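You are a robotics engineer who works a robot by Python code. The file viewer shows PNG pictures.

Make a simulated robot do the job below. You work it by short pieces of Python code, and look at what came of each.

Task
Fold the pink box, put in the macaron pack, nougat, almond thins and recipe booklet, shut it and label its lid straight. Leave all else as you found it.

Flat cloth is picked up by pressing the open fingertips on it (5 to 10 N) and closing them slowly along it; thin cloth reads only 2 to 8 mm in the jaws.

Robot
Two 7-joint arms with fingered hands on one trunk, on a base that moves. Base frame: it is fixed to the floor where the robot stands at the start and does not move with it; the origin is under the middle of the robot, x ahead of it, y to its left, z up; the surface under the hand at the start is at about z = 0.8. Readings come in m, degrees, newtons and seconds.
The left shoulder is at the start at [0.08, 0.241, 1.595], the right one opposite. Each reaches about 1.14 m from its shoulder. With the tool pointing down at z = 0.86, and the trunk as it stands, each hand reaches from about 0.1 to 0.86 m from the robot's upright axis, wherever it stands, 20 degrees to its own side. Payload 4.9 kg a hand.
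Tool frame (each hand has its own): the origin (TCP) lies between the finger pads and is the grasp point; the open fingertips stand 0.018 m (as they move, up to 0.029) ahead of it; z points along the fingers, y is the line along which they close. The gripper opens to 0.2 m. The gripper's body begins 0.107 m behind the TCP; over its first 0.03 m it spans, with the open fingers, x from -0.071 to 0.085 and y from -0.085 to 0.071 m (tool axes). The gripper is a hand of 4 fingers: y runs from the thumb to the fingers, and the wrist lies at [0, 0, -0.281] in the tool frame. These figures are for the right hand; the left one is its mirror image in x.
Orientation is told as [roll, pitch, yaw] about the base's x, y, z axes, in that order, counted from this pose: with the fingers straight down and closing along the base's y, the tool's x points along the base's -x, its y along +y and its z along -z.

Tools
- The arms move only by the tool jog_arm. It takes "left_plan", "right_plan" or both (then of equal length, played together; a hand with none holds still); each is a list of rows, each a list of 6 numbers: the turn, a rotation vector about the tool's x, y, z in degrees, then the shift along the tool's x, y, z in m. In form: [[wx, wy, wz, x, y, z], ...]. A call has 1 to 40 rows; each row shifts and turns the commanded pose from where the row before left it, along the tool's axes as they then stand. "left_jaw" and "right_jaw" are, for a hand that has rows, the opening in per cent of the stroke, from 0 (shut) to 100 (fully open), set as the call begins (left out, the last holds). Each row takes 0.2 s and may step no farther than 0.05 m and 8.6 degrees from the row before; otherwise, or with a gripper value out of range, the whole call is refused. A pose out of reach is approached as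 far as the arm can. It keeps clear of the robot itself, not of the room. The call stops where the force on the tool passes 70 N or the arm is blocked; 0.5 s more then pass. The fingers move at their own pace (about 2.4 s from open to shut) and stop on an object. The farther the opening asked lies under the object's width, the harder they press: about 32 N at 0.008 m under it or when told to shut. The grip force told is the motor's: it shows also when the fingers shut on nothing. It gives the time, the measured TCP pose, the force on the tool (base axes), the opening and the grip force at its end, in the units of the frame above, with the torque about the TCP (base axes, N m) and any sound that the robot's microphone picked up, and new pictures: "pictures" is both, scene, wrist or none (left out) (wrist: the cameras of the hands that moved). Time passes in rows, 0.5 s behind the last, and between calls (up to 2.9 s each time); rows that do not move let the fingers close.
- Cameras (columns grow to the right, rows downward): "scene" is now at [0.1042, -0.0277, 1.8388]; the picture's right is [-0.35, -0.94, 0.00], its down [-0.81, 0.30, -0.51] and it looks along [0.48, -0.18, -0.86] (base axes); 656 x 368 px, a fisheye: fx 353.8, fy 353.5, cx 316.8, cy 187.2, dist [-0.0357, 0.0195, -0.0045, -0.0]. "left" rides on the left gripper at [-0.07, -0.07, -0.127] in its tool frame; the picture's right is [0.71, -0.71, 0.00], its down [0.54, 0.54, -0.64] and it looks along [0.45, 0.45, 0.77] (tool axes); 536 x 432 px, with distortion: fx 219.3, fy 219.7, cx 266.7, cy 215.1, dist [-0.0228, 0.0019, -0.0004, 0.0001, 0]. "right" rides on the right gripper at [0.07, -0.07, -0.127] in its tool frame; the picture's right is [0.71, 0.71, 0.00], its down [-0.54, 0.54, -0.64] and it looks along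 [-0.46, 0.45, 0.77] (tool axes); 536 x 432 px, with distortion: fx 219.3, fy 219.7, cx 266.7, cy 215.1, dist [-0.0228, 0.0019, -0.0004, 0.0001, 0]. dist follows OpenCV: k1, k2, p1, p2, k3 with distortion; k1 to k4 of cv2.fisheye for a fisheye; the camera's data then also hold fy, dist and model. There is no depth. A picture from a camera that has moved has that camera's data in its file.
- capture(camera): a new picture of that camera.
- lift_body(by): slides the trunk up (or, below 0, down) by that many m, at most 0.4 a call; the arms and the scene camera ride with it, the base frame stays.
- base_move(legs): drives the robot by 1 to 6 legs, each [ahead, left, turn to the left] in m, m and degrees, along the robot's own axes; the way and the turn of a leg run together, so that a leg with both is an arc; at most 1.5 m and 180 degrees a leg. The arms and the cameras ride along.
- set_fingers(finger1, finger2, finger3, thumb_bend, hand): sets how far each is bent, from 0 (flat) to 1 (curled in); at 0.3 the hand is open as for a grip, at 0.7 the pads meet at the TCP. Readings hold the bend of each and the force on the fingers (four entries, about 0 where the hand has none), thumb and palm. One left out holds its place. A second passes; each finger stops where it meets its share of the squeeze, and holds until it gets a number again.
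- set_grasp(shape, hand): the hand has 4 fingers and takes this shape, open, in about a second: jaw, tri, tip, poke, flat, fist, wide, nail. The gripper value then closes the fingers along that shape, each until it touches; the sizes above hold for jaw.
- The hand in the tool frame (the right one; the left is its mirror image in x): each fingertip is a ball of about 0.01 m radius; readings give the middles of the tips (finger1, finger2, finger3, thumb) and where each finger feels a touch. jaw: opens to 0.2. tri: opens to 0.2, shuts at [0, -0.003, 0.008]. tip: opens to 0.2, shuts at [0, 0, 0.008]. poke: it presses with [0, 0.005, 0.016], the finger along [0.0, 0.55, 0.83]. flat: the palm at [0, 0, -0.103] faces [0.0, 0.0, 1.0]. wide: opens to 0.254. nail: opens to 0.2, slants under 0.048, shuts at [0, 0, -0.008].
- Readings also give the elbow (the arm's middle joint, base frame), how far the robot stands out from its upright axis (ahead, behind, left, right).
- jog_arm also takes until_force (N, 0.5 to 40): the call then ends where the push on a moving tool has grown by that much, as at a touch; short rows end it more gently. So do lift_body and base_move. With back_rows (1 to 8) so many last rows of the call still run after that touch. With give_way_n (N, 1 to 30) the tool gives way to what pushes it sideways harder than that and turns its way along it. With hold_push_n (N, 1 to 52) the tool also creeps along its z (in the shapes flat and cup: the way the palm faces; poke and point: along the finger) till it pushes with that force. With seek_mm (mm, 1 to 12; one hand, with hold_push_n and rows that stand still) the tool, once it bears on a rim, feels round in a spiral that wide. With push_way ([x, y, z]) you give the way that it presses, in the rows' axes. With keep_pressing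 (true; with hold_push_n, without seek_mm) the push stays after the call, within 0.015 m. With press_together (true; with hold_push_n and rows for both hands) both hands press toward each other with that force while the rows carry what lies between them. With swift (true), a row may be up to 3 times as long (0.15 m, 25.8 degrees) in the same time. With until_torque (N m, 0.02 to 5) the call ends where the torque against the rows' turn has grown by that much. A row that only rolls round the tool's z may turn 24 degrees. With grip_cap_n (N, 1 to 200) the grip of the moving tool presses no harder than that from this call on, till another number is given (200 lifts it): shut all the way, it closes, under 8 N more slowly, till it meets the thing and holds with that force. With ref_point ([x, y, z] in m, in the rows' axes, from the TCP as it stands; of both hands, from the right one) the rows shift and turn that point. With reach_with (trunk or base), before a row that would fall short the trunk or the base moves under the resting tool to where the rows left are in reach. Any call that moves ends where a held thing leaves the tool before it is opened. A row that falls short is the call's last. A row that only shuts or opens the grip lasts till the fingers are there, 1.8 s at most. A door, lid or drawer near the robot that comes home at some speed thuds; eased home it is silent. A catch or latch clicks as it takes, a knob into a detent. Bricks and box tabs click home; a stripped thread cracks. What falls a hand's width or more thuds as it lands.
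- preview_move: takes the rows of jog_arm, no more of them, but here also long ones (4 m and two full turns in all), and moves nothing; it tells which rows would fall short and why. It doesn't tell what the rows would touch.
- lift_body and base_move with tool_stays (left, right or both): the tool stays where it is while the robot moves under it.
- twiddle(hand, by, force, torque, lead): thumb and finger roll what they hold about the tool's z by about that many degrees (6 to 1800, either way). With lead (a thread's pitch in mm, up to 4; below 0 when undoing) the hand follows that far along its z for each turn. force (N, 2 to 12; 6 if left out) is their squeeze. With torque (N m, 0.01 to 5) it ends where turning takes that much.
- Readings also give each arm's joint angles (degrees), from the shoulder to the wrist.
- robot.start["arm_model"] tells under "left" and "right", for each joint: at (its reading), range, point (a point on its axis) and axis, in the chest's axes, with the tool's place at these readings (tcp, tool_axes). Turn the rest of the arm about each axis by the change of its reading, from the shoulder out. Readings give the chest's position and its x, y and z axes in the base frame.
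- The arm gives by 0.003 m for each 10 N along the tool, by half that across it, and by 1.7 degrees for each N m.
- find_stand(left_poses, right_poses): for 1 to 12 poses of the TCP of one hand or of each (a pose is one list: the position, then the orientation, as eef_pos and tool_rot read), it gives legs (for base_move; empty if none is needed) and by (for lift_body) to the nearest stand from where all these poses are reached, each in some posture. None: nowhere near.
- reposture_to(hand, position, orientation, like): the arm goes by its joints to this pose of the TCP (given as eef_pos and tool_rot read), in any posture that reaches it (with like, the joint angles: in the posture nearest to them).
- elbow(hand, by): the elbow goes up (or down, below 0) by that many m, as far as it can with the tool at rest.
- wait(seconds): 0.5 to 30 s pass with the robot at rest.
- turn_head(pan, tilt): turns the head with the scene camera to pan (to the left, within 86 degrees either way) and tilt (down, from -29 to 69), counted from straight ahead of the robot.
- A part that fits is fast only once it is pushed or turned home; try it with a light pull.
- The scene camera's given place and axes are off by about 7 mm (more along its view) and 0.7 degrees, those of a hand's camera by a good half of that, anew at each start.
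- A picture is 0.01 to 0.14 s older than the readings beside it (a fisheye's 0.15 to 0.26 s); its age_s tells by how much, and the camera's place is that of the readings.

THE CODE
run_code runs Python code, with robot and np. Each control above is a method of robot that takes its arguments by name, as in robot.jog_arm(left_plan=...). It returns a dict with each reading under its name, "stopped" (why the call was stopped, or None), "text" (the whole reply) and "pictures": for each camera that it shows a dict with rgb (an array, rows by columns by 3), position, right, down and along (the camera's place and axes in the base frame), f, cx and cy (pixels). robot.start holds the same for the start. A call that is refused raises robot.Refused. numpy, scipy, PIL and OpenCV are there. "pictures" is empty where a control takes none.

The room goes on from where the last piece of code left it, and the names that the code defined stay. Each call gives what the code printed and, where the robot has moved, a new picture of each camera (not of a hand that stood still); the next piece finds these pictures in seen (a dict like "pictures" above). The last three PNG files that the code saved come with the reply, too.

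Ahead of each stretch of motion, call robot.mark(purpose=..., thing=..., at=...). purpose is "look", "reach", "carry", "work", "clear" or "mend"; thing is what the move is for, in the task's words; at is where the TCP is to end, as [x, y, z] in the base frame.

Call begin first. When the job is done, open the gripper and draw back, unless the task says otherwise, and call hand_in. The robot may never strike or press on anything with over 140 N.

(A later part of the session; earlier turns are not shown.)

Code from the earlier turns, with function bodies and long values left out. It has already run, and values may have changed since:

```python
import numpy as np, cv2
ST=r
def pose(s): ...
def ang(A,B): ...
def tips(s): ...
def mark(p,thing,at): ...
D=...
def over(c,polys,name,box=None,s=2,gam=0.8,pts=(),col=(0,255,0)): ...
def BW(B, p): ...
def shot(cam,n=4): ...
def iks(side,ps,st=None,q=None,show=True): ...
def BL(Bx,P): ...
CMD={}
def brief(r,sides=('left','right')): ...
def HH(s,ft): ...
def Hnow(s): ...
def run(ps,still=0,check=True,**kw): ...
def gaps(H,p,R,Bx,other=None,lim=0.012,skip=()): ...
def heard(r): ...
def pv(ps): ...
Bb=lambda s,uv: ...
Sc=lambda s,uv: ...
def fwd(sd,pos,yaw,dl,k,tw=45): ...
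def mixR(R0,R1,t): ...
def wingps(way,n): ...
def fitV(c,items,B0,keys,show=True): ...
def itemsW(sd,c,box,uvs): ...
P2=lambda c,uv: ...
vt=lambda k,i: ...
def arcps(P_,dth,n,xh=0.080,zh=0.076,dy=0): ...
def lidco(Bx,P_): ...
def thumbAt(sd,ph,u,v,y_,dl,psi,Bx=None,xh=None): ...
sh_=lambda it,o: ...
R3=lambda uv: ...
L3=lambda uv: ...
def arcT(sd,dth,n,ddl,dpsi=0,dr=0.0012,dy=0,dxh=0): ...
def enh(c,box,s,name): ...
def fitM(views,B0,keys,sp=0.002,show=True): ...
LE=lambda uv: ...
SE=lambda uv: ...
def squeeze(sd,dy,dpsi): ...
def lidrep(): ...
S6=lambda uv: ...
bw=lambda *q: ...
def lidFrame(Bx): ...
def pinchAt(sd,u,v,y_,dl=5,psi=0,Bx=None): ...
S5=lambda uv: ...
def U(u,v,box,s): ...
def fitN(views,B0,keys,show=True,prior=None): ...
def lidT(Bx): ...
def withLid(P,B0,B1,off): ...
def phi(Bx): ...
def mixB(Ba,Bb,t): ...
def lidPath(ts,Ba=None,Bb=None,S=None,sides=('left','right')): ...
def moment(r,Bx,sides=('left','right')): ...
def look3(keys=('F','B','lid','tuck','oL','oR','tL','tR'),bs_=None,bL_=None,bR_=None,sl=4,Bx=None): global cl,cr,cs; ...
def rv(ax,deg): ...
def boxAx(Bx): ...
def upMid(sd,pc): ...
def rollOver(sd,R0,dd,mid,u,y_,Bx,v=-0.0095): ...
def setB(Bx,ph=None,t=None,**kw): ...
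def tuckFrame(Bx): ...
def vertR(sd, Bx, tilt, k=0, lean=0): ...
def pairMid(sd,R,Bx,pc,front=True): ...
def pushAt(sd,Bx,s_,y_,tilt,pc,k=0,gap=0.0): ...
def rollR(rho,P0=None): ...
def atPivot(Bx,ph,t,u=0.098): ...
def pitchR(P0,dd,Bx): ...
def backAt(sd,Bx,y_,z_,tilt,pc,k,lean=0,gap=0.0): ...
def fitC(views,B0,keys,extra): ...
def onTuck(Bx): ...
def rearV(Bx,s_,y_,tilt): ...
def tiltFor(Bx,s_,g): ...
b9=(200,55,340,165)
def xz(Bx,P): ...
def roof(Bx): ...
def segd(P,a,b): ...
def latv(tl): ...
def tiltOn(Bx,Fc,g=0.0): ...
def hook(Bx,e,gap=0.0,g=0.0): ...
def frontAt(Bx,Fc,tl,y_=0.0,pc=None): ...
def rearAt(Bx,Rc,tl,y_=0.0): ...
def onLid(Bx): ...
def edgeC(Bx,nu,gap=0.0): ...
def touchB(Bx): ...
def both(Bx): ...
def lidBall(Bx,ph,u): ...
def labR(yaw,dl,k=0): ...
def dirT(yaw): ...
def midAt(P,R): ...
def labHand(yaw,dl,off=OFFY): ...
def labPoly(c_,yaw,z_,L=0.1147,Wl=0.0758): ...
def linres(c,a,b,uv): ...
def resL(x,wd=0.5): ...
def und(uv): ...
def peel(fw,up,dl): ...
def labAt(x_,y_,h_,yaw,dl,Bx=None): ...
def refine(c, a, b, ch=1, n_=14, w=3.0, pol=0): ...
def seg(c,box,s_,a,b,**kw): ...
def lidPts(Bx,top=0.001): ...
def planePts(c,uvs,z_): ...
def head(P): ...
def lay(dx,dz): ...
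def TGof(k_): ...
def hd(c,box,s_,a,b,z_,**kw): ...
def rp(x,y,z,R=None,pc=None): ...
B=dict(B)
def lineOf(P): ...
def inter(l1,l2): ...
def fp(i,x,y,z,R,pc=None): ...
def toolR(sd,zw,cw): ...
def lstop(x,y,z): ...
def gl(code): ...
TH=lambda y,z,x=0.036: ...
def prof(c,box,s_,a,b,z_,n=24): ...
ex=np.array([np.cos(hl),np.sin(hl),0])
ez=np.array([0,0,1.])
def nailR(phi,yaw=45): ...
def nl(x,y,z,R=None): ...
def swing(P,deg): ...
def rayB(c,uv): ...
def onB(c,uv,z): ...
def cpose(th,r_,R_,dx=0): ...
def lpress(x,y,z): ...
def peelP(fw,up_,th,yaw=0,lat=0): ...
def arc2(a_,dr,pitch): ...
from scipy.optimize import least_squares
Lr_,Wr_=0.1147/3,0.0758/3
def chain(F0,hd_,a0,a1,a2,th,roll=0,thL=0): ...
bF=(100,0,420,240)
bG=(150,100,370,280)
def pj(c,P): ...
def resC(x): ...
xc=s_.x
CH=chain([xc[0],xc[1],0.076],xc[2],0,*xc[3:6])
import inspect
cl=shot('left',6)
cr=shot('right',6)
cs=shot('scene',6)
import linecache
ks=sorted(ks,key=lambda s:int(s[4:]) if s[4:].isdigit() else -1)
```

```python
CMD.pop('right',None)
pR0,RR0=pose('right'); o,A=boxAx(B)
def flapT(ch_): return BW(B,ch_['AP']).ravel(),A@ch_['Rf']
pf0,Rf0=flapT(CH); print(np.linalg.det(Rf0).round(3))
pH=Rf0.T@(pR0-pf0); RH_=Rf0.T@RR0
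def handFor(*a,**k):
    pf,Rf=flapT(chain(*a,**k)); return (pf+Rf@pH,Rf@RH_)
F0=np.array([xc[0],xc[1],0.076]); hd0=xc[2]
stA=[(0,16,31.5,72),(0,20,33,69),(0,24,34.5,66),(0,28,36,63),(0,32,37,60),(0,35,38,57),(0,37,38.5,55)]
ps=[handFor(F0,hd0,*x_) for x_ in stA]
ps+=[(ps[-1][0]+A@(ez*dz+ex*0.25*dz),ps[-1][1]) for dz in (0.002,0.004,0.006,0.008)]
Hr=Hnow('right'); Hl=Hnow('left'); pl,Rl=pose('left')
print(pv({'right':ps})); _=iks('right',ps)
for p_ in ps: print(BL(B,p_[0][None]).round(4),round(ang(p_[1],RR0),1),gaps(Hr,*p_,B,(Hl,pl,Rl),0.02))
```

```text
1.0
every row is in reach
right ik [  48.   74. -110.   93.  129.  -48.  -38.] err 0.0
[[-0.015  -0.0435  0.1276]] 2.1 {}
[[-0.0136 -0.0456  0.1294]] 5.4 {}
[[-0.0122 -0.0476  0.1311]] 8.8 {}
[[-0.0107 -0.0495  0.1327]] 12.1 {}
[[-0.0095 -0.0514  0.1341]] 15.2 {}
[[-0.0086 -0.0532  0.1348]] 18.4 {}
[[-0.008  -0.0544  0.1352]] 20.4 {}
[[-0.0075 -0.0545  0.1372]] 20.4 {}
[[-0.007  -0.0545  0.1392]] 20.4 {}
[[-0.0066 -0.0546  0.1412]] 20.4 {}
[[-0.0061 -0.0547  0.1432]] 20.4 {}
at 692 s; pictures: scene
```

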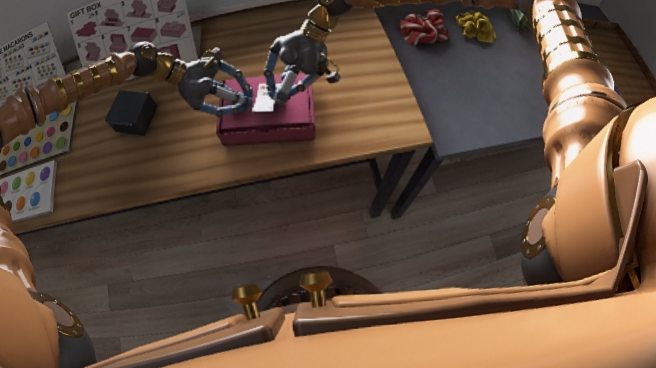

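```python
mark('mend','label',ps[-1][0])
r=run({'right':ps},still=2,until_force=9)
brief(r,('left',)); print(r['right_fingertips'],r.get('right_mean force'),r.get('left_mean force'),heard(r))
cr=shot('right'); cl=shot('left'); cs=shot('scene')
_=over(cs,[],'a.png',b9,9)
_=over(cr,[],'b.png',bG,5)
_=over(cl,[],'c.png',bF,4)
```

```text
t 695.0 stopped: stopped in row 13 (right hand): the held thing left the tool; the commanded pose is now the measured one
  right [ 0.1502 -0.1703  0.15  ] F(table) [-0.2  0.2 -0.2] w 0.0455 ff [0.1, 0.1, 0.1, 0.0, 0.0, 0.0] q [48, 75, -110, 95, 129, -47, -37]
    left_touch : [None, [0.0067, 0.024, 0.0157], [0.0246, 0.0072, 0.0142], None]
t 695.0 stopped: stopped in row 13 (right hand): the held thing left the tool; the commanded pose is now the measured one
  left [ 0.1726 -0.0655  0.1047] F(table) [-2.5  1.6 16.4] w 0.008 ff [0.0, 9.1, 0.8, 0.0, 0.0, 0.0] q [45, 81, -118, 91, 132, -42, 53]
    left_touch : [None, [0.0067, 0.024, 0.0157], [0.0246, 0.0072, 0.0142], None]
[[0.0341, 0.0003, -0.0381], [-0.0011, 0.0037, 0.0046], [-0.0348, -0.0005, -0.0381], [0.0005, -0.0062, 0.0119]] [-0.18, 0.2, -0.24] [-2.12, 2.06, 16.44] []
at 695 s; pictures: scene, right, left, a.png, b.png, c.png
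```

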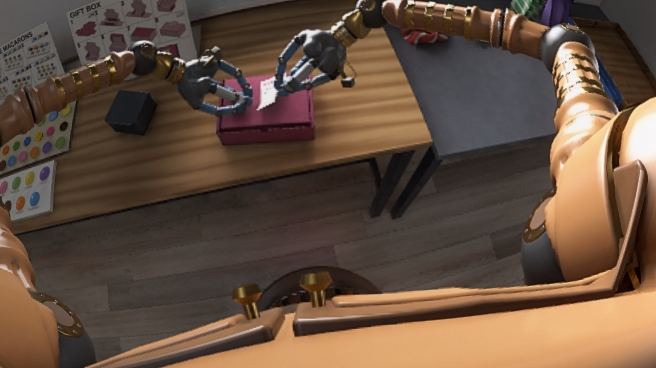

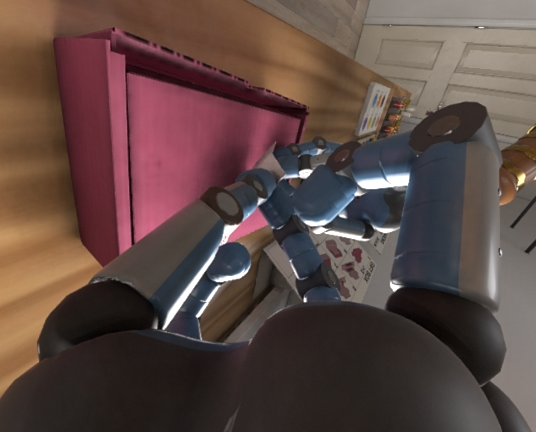

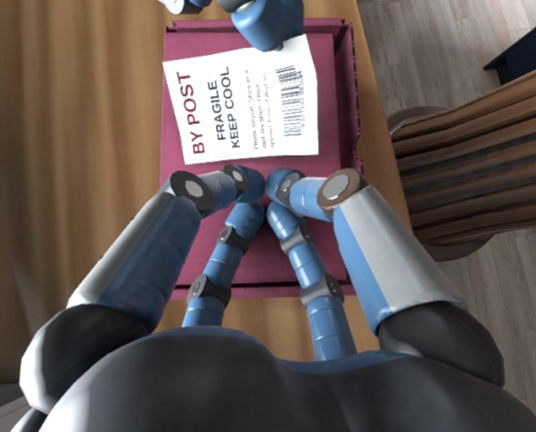

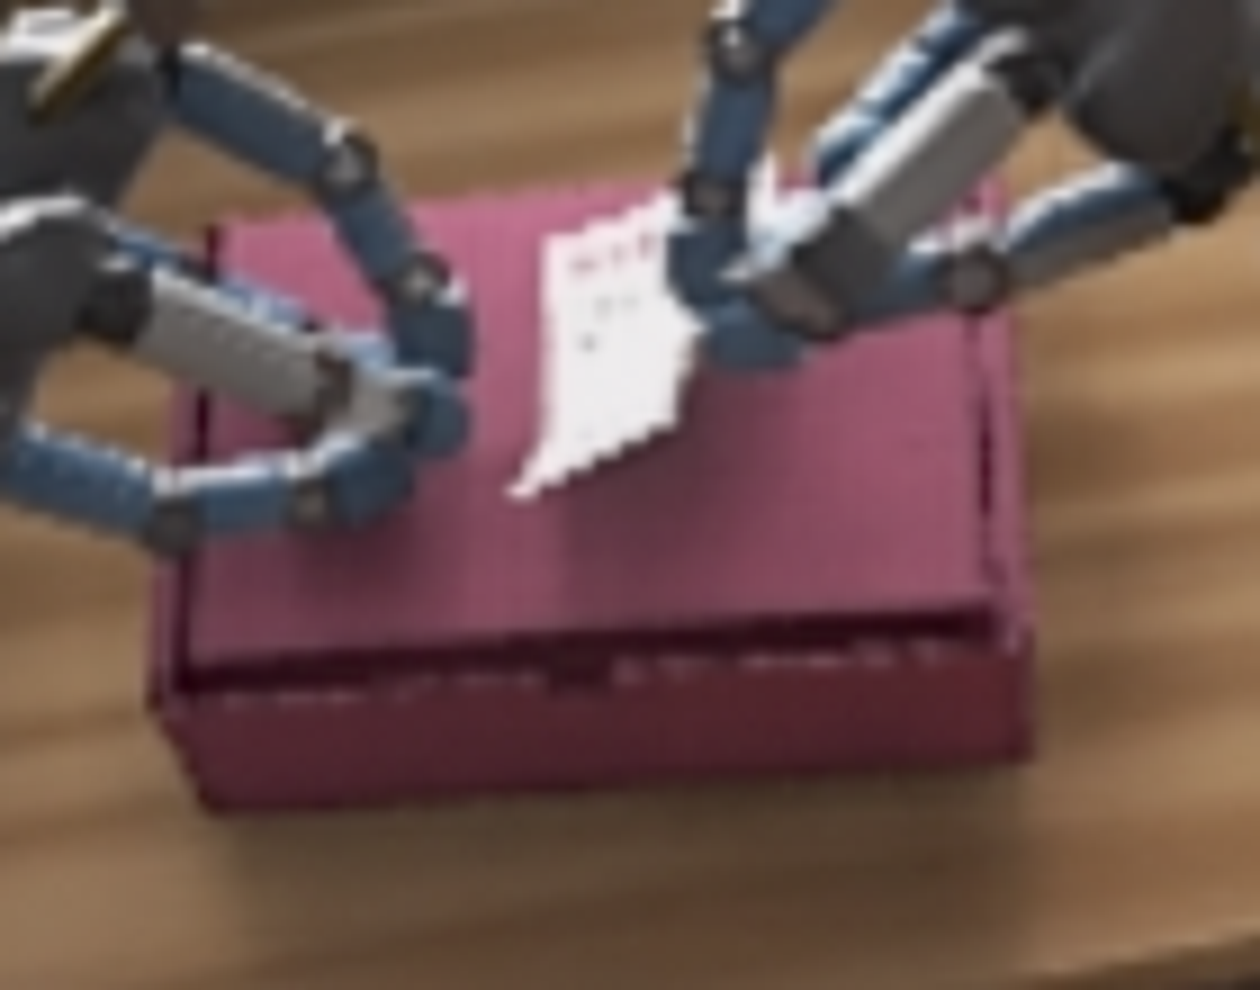

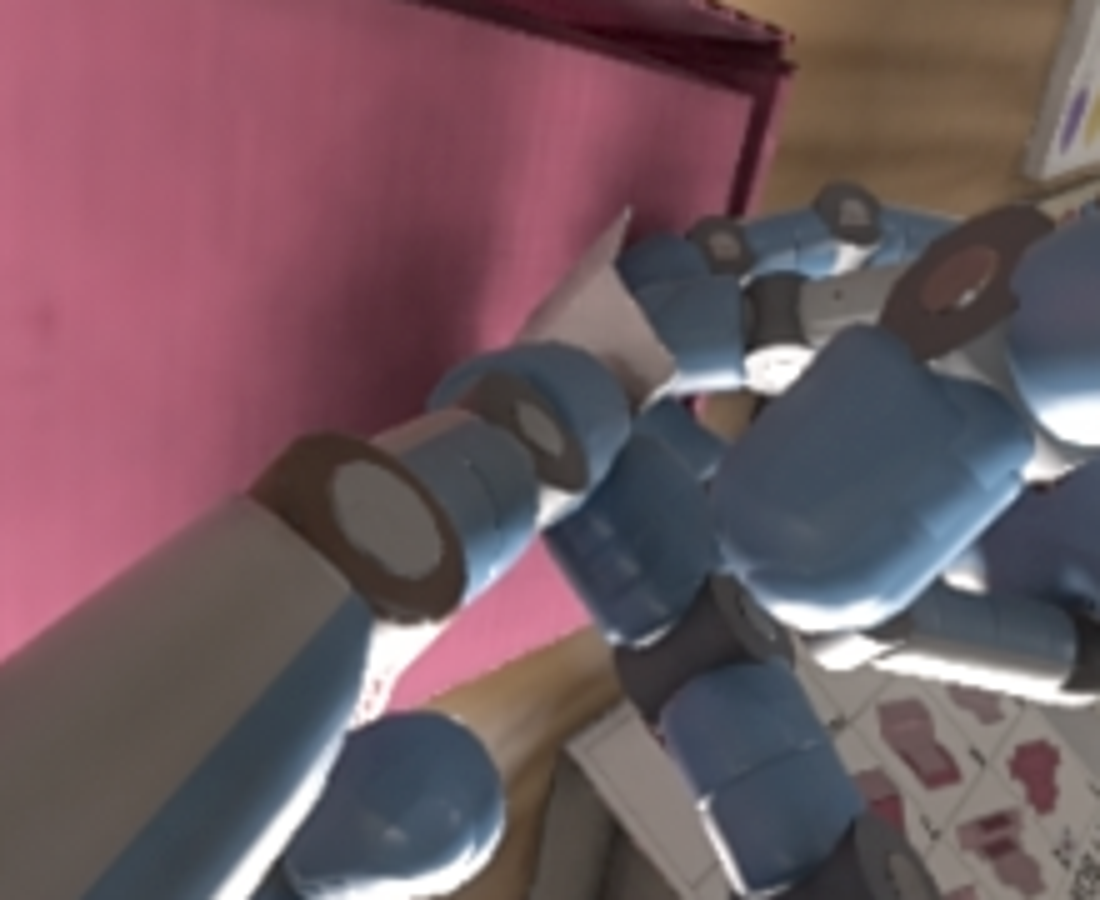

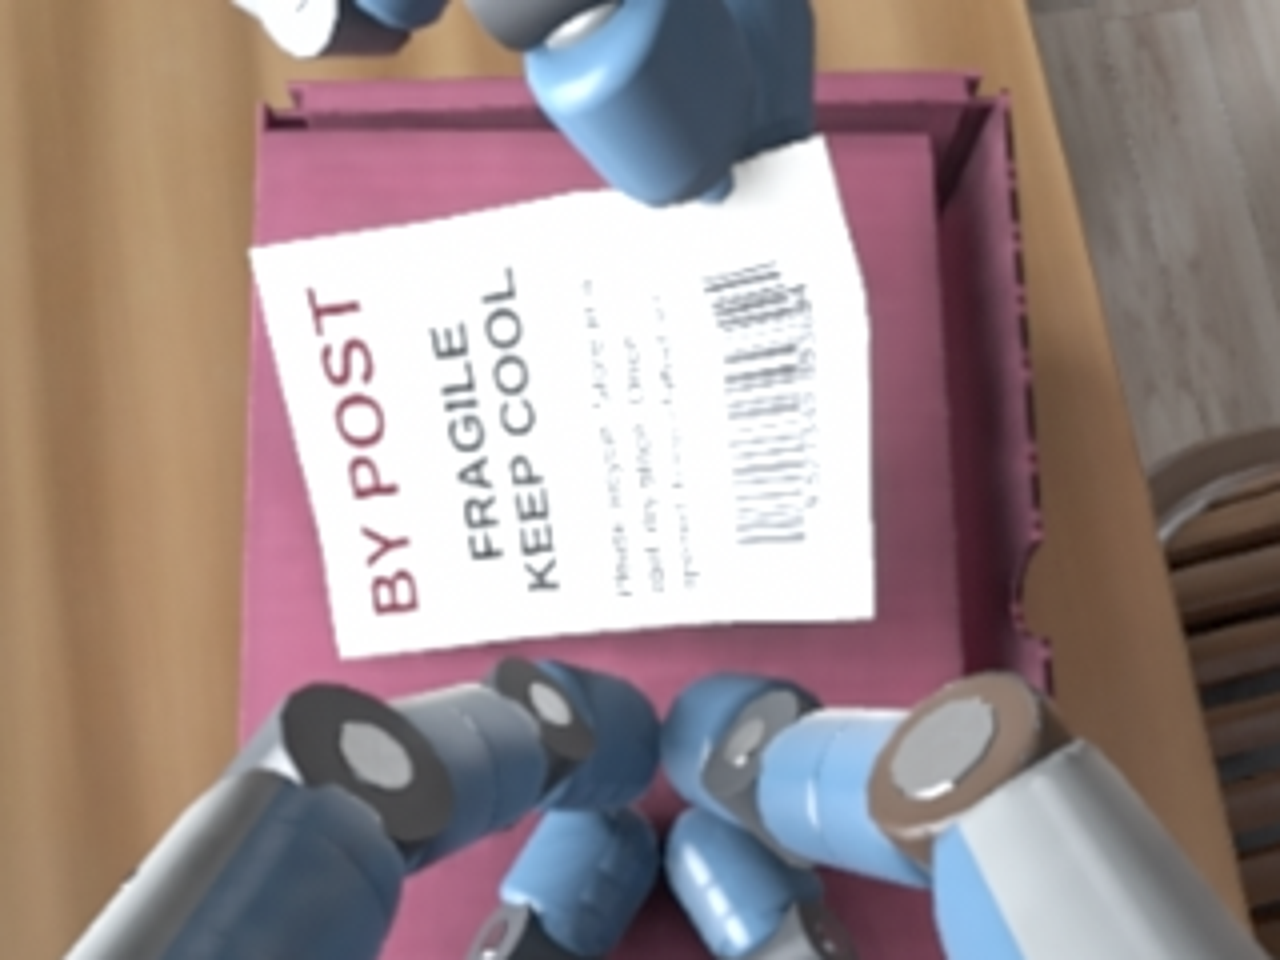

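```python
print(ST['text'])
cr=shot('right',8); cl=shot('left',8); cs=shot('scene',8)
_=over(cl,[],'c.png',(220,0,330,90),11,gam=1.6)
_=over(cr,[],'b.png',(230,130,310,210),14)
_=over(cs,[],'a.png',(250,70,300,120),20)
print(BL(B,tips('left')).round(4)); print(BL(B,tips('right')).round(4))
```

```text
t: 695.0
left_eef_pos: [0.5706, -0.0994, 0.9047]
left_tool_rot: [-35.6, -29.8, -56.5]
left_force: [-3.4, -0.6, 10.6]
left_mean force: [-2.12, 2.06, 16.44]
left_torque: [0.01, -0.01, 0.01]
left_grip_width: 0.008
left_finger_force: 0.0
left_shape: jaw
left_bend: [0.68, 0.67, 0.66, 0.68]
left_finger forces: [0.0, 9.1, 0.8, 0.0, 0.0, 0.0]
left_fingertips: [[-0.0148, -0.0002, 0.008], [0.0004, 0.0172, 0.0093], [0.017, 0.0004, 0.0099], [0.0, -0.0146, 0.0088]]
left_touch: [-, [0.0067, 0.024, 0.0157], [0.0246, 0.0072, 0.0142], -]
left_joint angles: [44.6, 80.9, -117.8, 90.8, 131.6, -42.2, 52.8]
left_elbow: [0.4402, 0.3896, 1.3018]
right_eef_pos: [0.5272, -0.1974, 0.95]
right_tool_rot: [44.1, 33.7, -30.7]
right_force: [-0.3, 0.4, 0.5]
right_mean force: [-0.18, 0.2, -0.24]
right_torque: [-0.01, -0.02, 0.0]
right_grip_width: 0.0455
right_finger_force: 0.1
right_shape: fingers
right_bend: [0.75, 0.72, 0.75, 0.8]
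right_finger forces: [0.1, 0.1, 0.1, 0.0, 0.0, 0.0]
right_fingertips: [[0.0341, 0.0003, -0.0381], [-0.0011, 0.0037, 0.0046], [-0.0348, -0.0005, -0.0381], [0.0005, -0.0062, 0.0119]]
right_joint angles: [48.4, 75.1, -110.3, 94.6, 129.1, -46.6, -37.1]
right_elbow: [0.1967, -0.6403, 1.2597]
right joints allow a turn about the tool's z of: [230.0, -140.0]
trunk travel left (down, up): [-0.409, 0.431]
robot x, y, heading: [-0.0795, -0.0327, -11.9]
stands out: [0.743, 0.3, 0.611, 0.617]
chest position: [-0.0737, -0.0359, 1.39]
chest axes: [[0.9784, -0.2066, -0.004], [0.2066, 0.9784, 0.0002], [0.0039, -0.0011, 1.0]]
head pan, tilt: [-11.9, 68.8]
stopped in row 13 (right hand): the held thing left the tool; the commanded pose is now the measured one
[[ 0.009   0.0374  0.1025]
 [ 0.0106  0.0528  0.0853]
 [-0.013   0.0524  0.0851]
 [-0.0116  0.0372  0.1019]]
[[-0.0237 -0.0802  0.1879]
 [-0.0049 -0.0507  0.1448]
 [ 0.0324 -0.0902  0.1492]
 [-0.0132 -0.0514  0.1356]]
at 695 s; pictures: c.png, b.png, a.png
```

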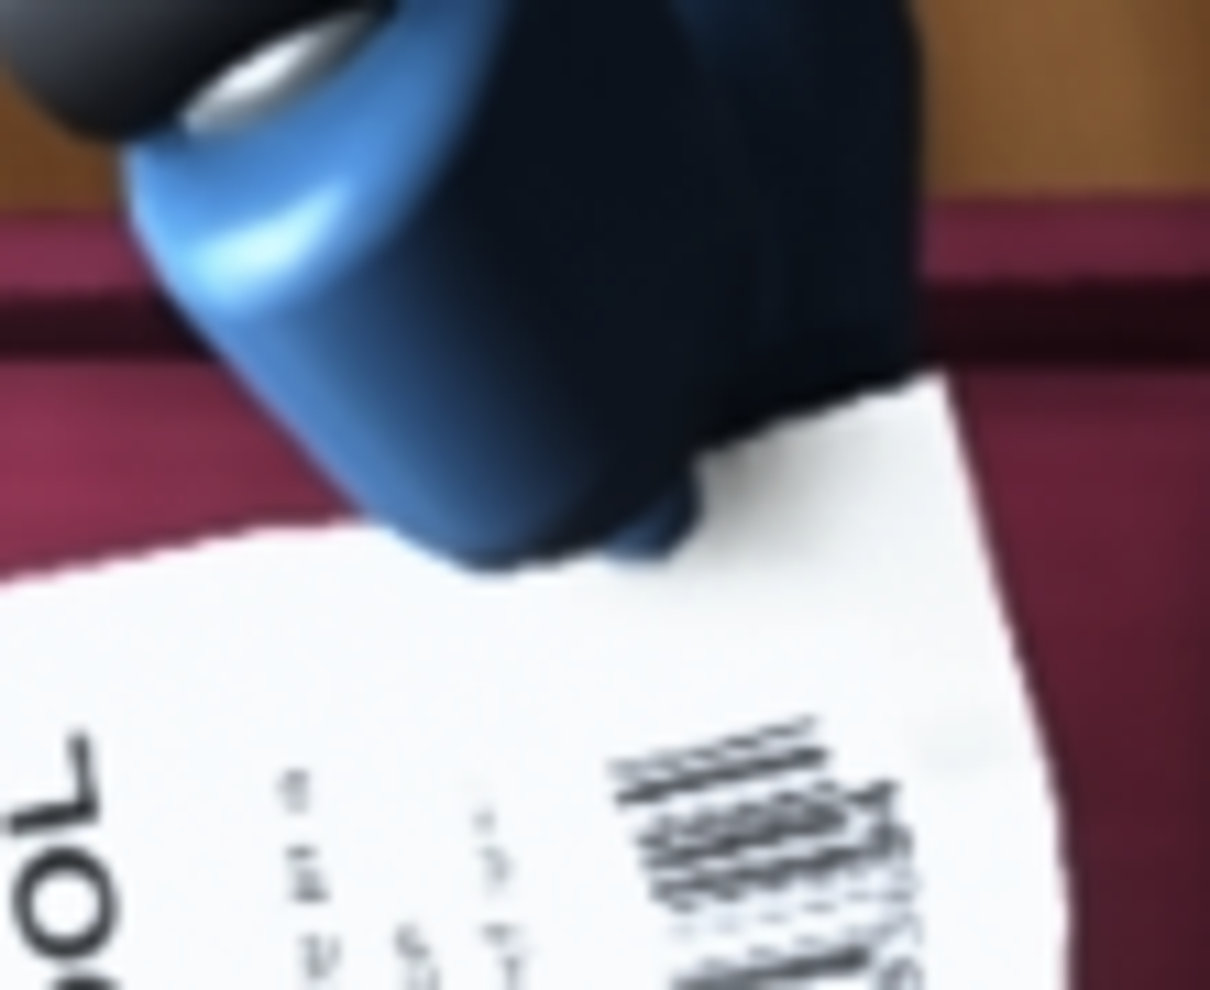

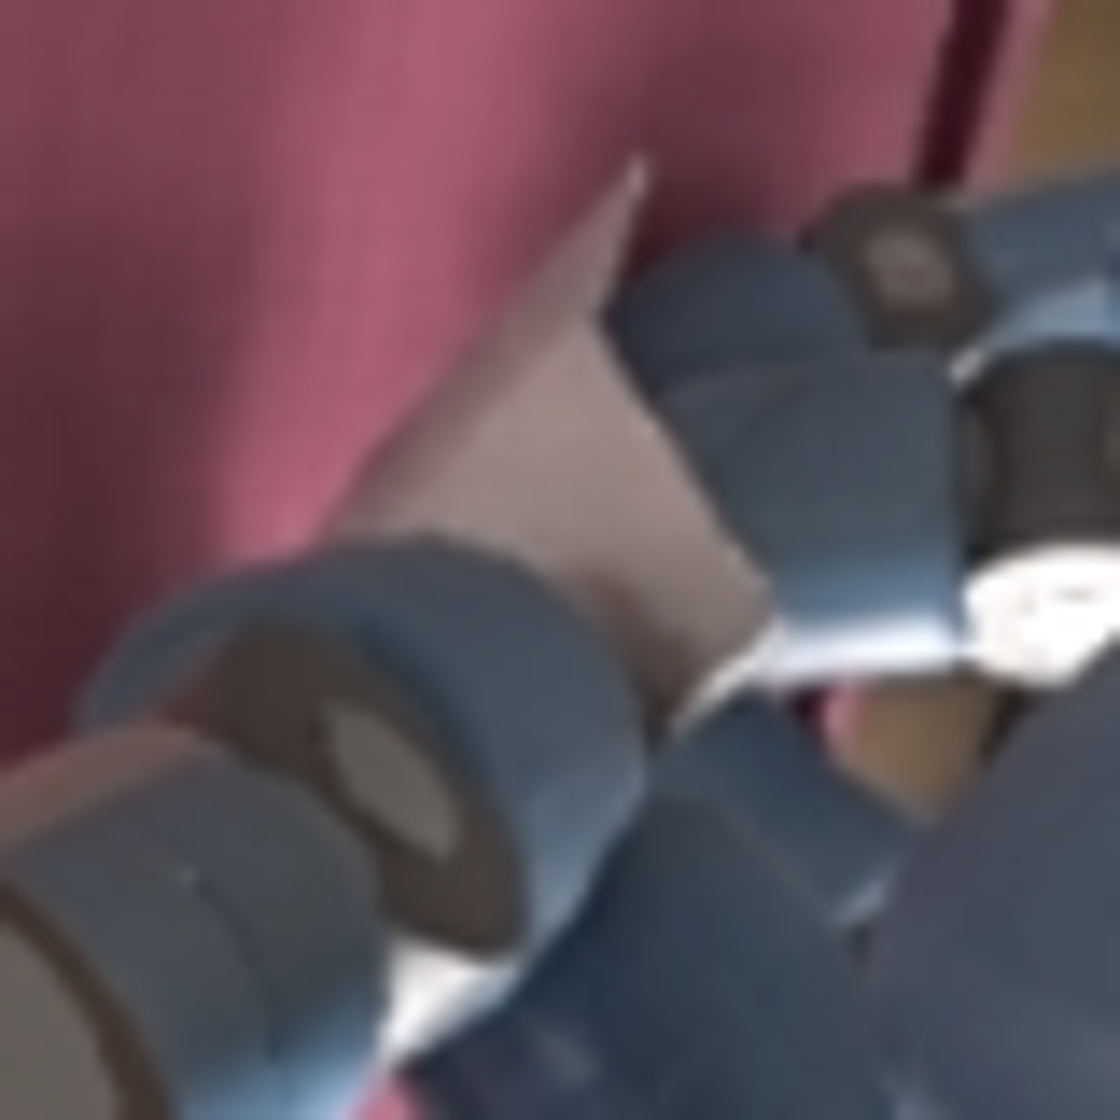

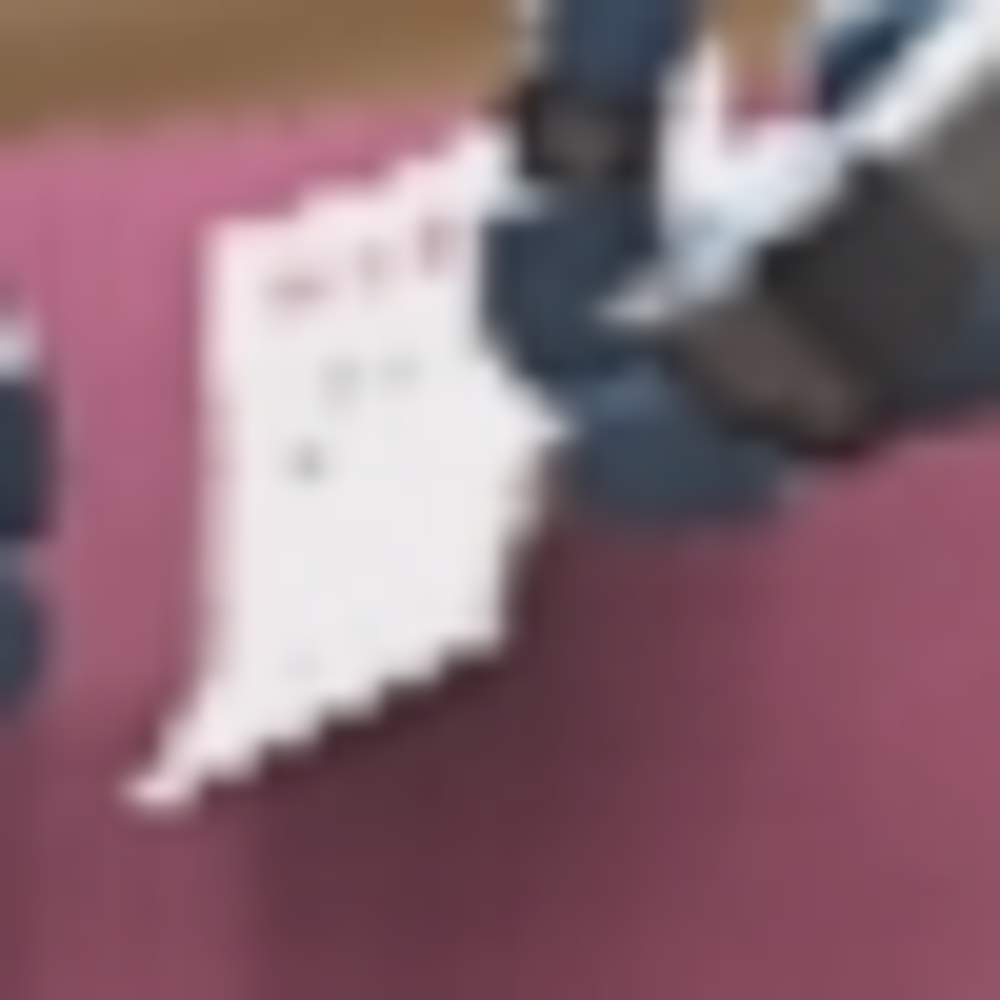

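```python
def lab(x):
    """x: centre of the middle patch (3), heading, roll (right side up +), pitch (near end up +), bend far (far end up +), bend near (near end up +), flaps up: farL,midL,nearL,farR,midR,nearR"""
    c=np.array(x[:3]); Q=rv([0,0,1],x[3])@rv([1,0,0],-x[4])@rv([0,1,0],x[5])
    Qs=[Q@rv([0,1,0],-x[6]),Q,Q@rv([0,1,0],x[7])]
    cs_=[c+Q[:,0]*Lr_/2+Qs[0][:,0]*Lr_/2,c,c-Q[:,0]*Lr_/2-Qs[2][:,0]*Lr_/2]
    P={}
    for i in range(3):
        q=Qs[i]; P[i,1]=(cs_[i],q)
        ql=q@rv([1,0,0],x[8+i]); P[i,0]=(cs_[i]+q[:,1]*Wr_/2+ql[:,1]*Wr_/2,ql)
        qr=q@rv([1,0,0],-x[11+i]); P[i,2]=(cs_[i]-q[:,1]*Wr_/2-qr[:,1]*Wr_/2,qr)
    return P
def lp(P,i,j,a,b): return P[i,j][0]+P[i,j][1]@np.array([a*Lr_/2,b*Wr_/2,0])
KEY=dict(FL=(0,0,1,1),FR=(0,2,1,-1),NL=(2,0,-1,1),NR=(2,2,-1,-1),AP=(2,1,-1,-1),AL=(2,1,-1,1),L1=(1,0,1,1),L2=(1,0,-1,1),R1=(1,2,1,-1),R2=(1,2,-1,-1))
def polys(P,off=0): return [np.array([BW(B,lp(P,i,j,a,b)+off).ravel() for a,b in ((1,1),(1,-1),(-1,-1),(-1,1))]) for i in range(3) for j in range(3)]
def fitlab(obs,x0,pri=0.05,extra=None):
    def res(x):
        P=lab(x); out=[]
        for (c,box,s__,o_,w_,k0) in obs:
            off=0 if k0 is None else x[k0:k0+3]
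            for k,uv in o_.items(): out+=list(w_*(pj(c,lp(P,*KEY[k])+off)-U(*uv,box,s__)))
        out+=list(pri*(x[6:13]))+[0.01*x[13]]+list(x[14:17]*400)+list(x[17:20]*60)
        if extra is not None: out+=list(extra(x,P))
        return np.array(out)
    s_=least_squares(res,x0); return s_.x,s_.fun
obs=[(cl,bF,4,dict(FL=(341,660),FR=(250,249),NL=(874,617),NR=(823,136),AP=(866,295)),1,None),
     (cr,bG,5,dict(NL=(628,205),AP=(612,265),NR=(675,375)),1,14),
     (cs,b9,9,dict(FL=(543,237),NL=(503,492),AP=(678,424),NR=(703,328)),0.7,17)]
x0=np.r_[0.01,-0.025,0.105,-5,35,10,np.zeros(8),xc[6:12]]
xl,f_=fitlab(obs,x0); print(xl.round(4)); print(f_.round(1))
PL=lab(xl); print({k:lp(PL,*v).round(4).tolist() for k,v in KEY.items()})
_=over(cl,polys(PL),'c.png',bF,4); _=over(cr,polys(PL,xl[14:17]),'b.png',bG,5); _=over(cs,polys(PL,xl[17:20]),'a.png',b9,9)
```

```text
[ 0.0126 -0.0298  0.0981  6.8255 29.0431 11.8448 10.3189 23.1699  9.9523
 -0.     -1.3738 -7.2775  0.     41.391  -0.0028 -0.0006 -0.0015 -0.0049
 -0.002   0.0041]
[ 0.1 -0.4 -0.2  0.2  0.3 -0.9 -0.1 -0.2  0.3  1.1  0.6  0.4 -0.4  0.3
  0.1 -0.2  0.1  0.1  1.3  0.3 -0.7 -0.7 -0.7  0.4  0.5  1.2  0.5 -0.
 -0.1 -0.4  0.   0.4 -1.1 -0.3 -0.6 -0.3 -0.1  0.2]
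{'FL': [0.0653, 0.0093, 0.0794], 'FR': [0.0734, -0.0597, 0.1093], 'NL': [-0.0429, 0.0093, 0.1019], 'NR': [-0.0266, -0.043, 0.148], 'AP': [-0.0373, -0.0343, 0.1269], 'AL': [-0.0399, -0.0123, 0.1146], 'L1': [0.0274, 0.0034, 0.0763], 'L2': [-0.0102, 0.0027, 0.0831], 'R1': [0.0353, -0.0624, 0.1131], 'R2': [-0.0023, -0.0631, 0.1199]}
at 695 s; pictures: c.png, b.png, a.png
```

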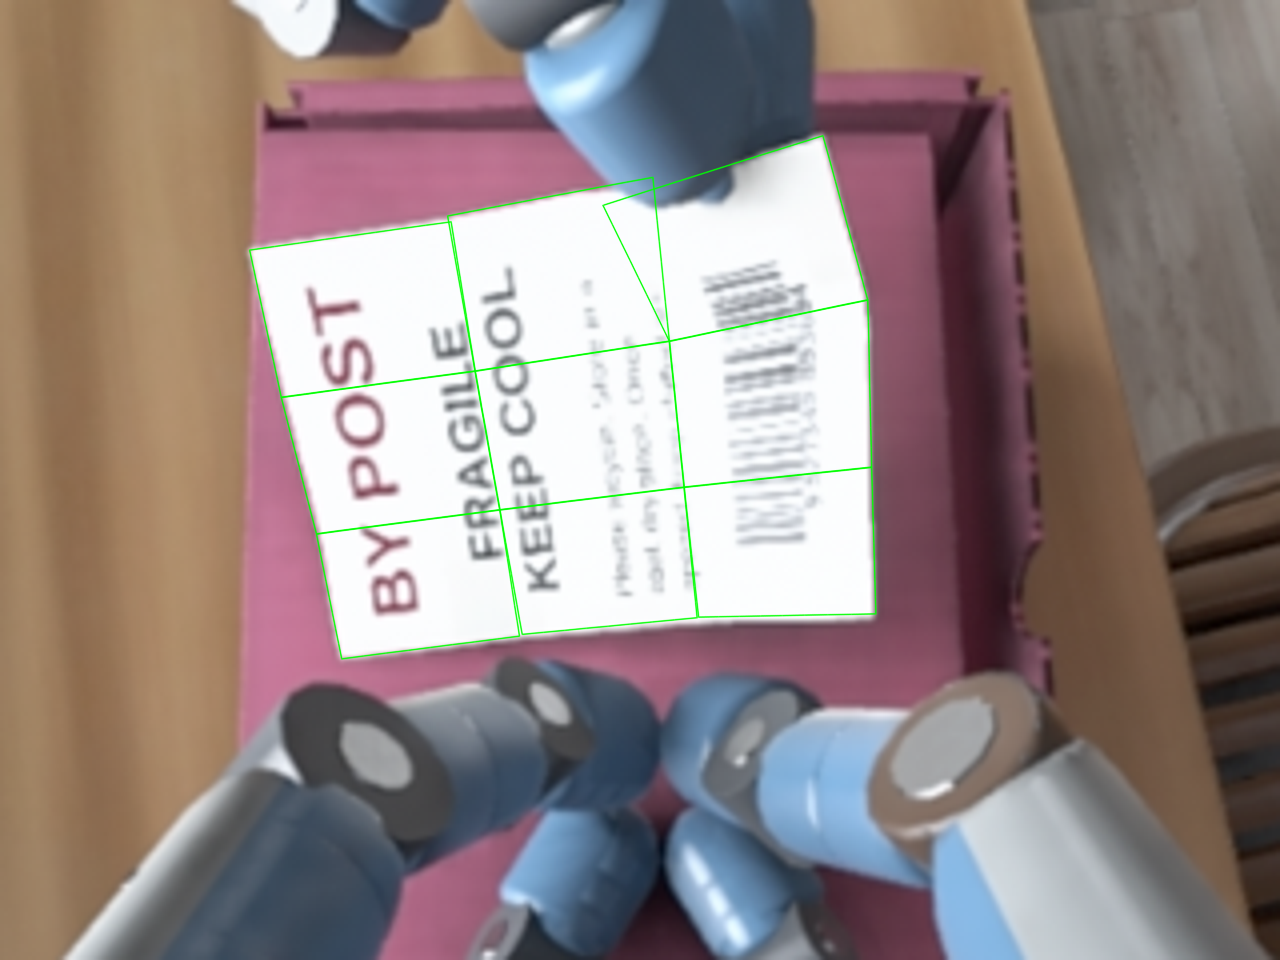

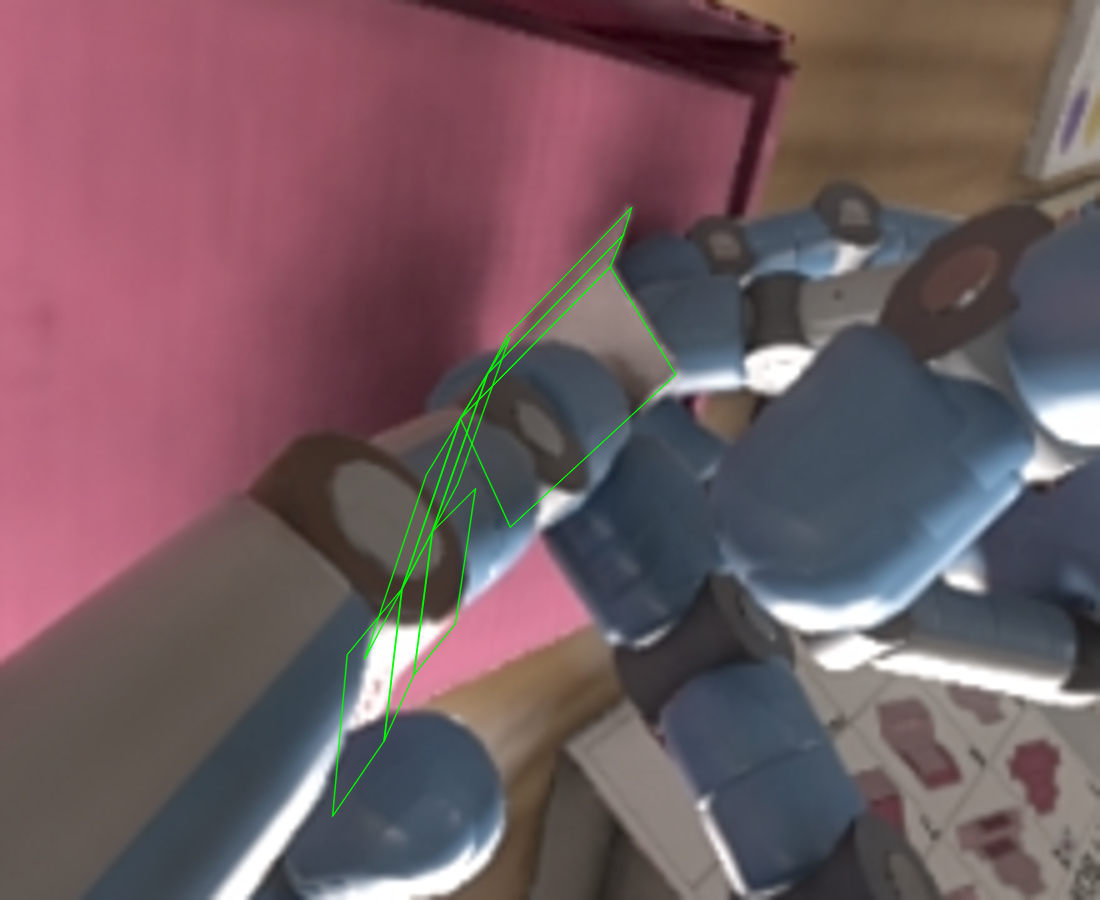

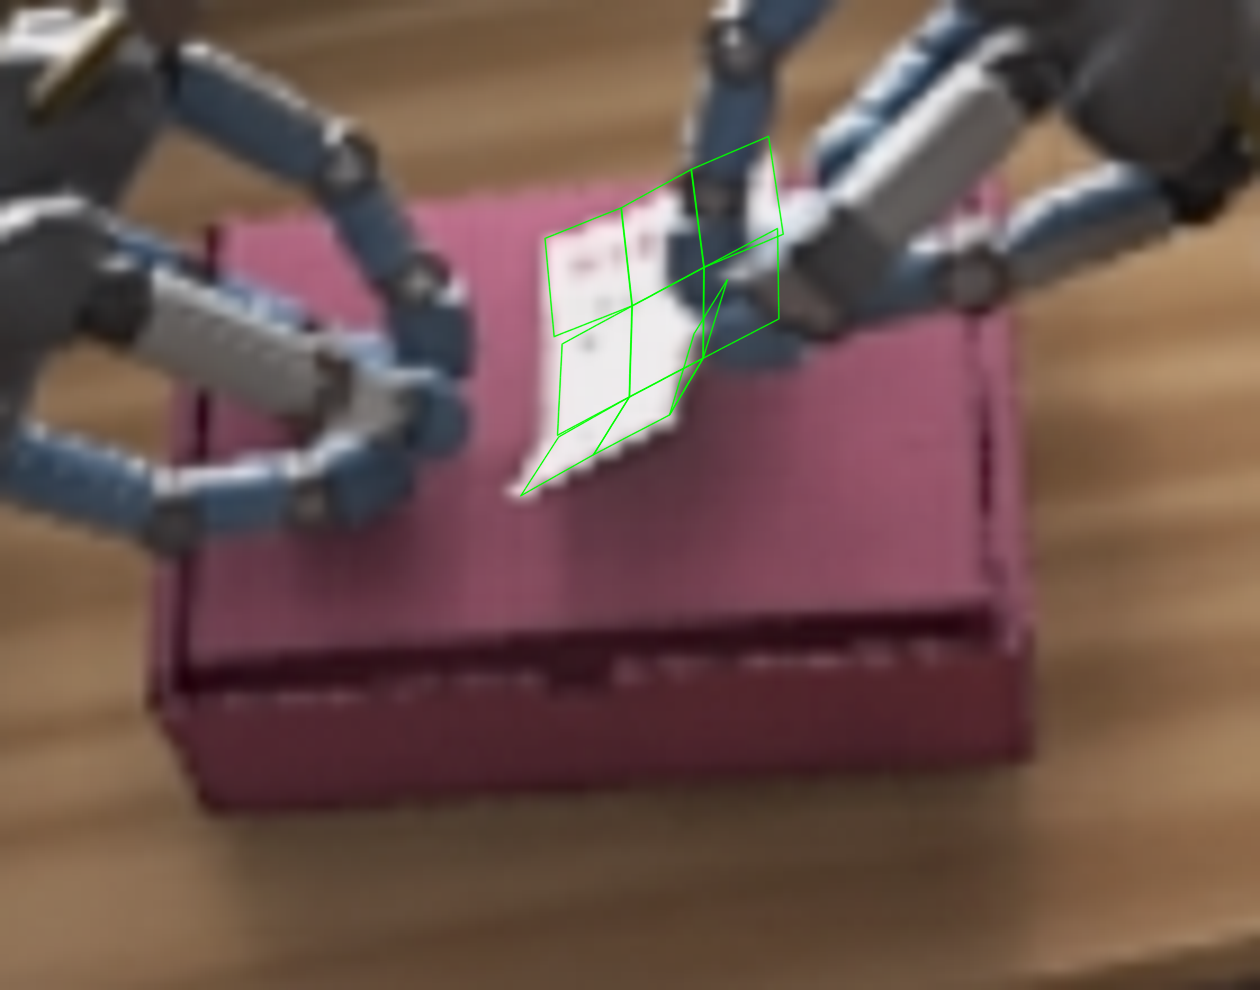

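```python
pR,RR=pose('right')
def inTool(Pb,p=None,R=None):
    p=pR if p is None else p; R=RR if R is None else R
    return (BW(B,Pb).ravel()-p)@R
cn=[lp(PL,2,2,a,b) for a,b in ((-1,1),(-1,-1),(1,-1),(1,1))]
print('now, left-cam fit '); print(np.array([inTool(c_) for c_ in cn]).round(4))
print('now, right-cam offset'); print(np.array([inTool(c_+xl[14:17]) for c_ in cn]).round(4))
print('before'); print(np.array([inTool(CH[k],pR0,RR0) for k in ('AP','FC','FC2','H2')]).round(4))
print('before, right-cam offset'); print(np.array([inTool(CH[k]+xc[6:9],pR0,RR0) for k in ('AP','FC','FC2','H2')]).round(4),xc[6:9].round(4))
for nm_,pt_ in (('old pinch',[0,0.001,0.0133]),('nail now',[-0.003,0.0017,0.0151])):
    q_=BL(B,(pR+RR@np.array(pt_))[None])[0]
    print(nm_,q_.round(4),'in flap (x far, y toward hinge, normal)',((q_-PL[2,2][0])@PL[2,2][1]).round(4),((q_-xl[14:17]-PL[2,2][0])@PL[2,2][1]).round(4),'half sizes',Lr_/2,Wr_/2)
print('flap axes in tool',(RR.T@A@PL[2,2][1]).round(2))
print(BL(B,np.array([cl['position']])).round(3))
pts_=[pR+RR@np.array(v) for v in ([0,0.001,0.0133],[-0.003,0.0017,0.0151],ST['right_fingertips'][1],ST['right_fingertips'][3])]
_=over(cl,polys(PL),'c.png',(220,0,330,90),11,gam=0.7,pts=pts_)
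_=over(cr,polys(PL,xl[14:17]),'b.png',(230,150,310,230),14,gam=0.7,pts=pts_)
```

```text
now, left-cam fit 
[[ 0.0178 -0.0123  0.0366]
 [ 0.0195 -0.0003  0.0145]
 [-0.0186  0.0004  0.0118]
 [-0.0204 -0.0116  0.034 ]]
now, right-cam offset
[[ 0.0192 -0.015   0.0378]
 [ 0.0209 -0.003   0.0157]
 [-0.0172 -0.0023  0.013 ]
 [-0.019  -0.0143  0.0352]]
before
[[ 0.0234 -0.0069  0.036 ]
 [ 0.0208 -0.0018  0.0114]
 [-0.0172 -0.0024  0.0151]
 [-0.0147 -0.0074  0.0398]]
before, right-cam offset
[[ 0.0243 -0.0069  0.0345]
 [ 0.0218 -0.0019  0.0099]
 [-0.0162 -0.0024  0.0137]
 [-0.0137 -0.0075  0.0383]] [-0.0004 -0.0006  0.0016]
old pinch [-0.0096 -0.0457  0.1386] in flap (x far, y toward hinge, normal) [ 0.0005 -0.0129  0.0009] [ 0.002  -0.0152  0.0028] half sizes 0.019116666666666667 0.012633333333333335
nail now [-0.0073 -0.0444  0.1363] in flap (x far, y toward hinge, normal) [ 0.0033 -0.0115  0.0024] [ 0.0049 -0.0137  0.0043] half sizes 0.019116666666666667 0.012633333333333335
flap axes in tool [[-1.   -0.07 -0.02]
 [ 0.02 -0.47  0.88]
 [-0.07  0.88  0.47]]
[[-0.004  0.069  0.261]]
at 695 s; pictures: c.png, b.png
```

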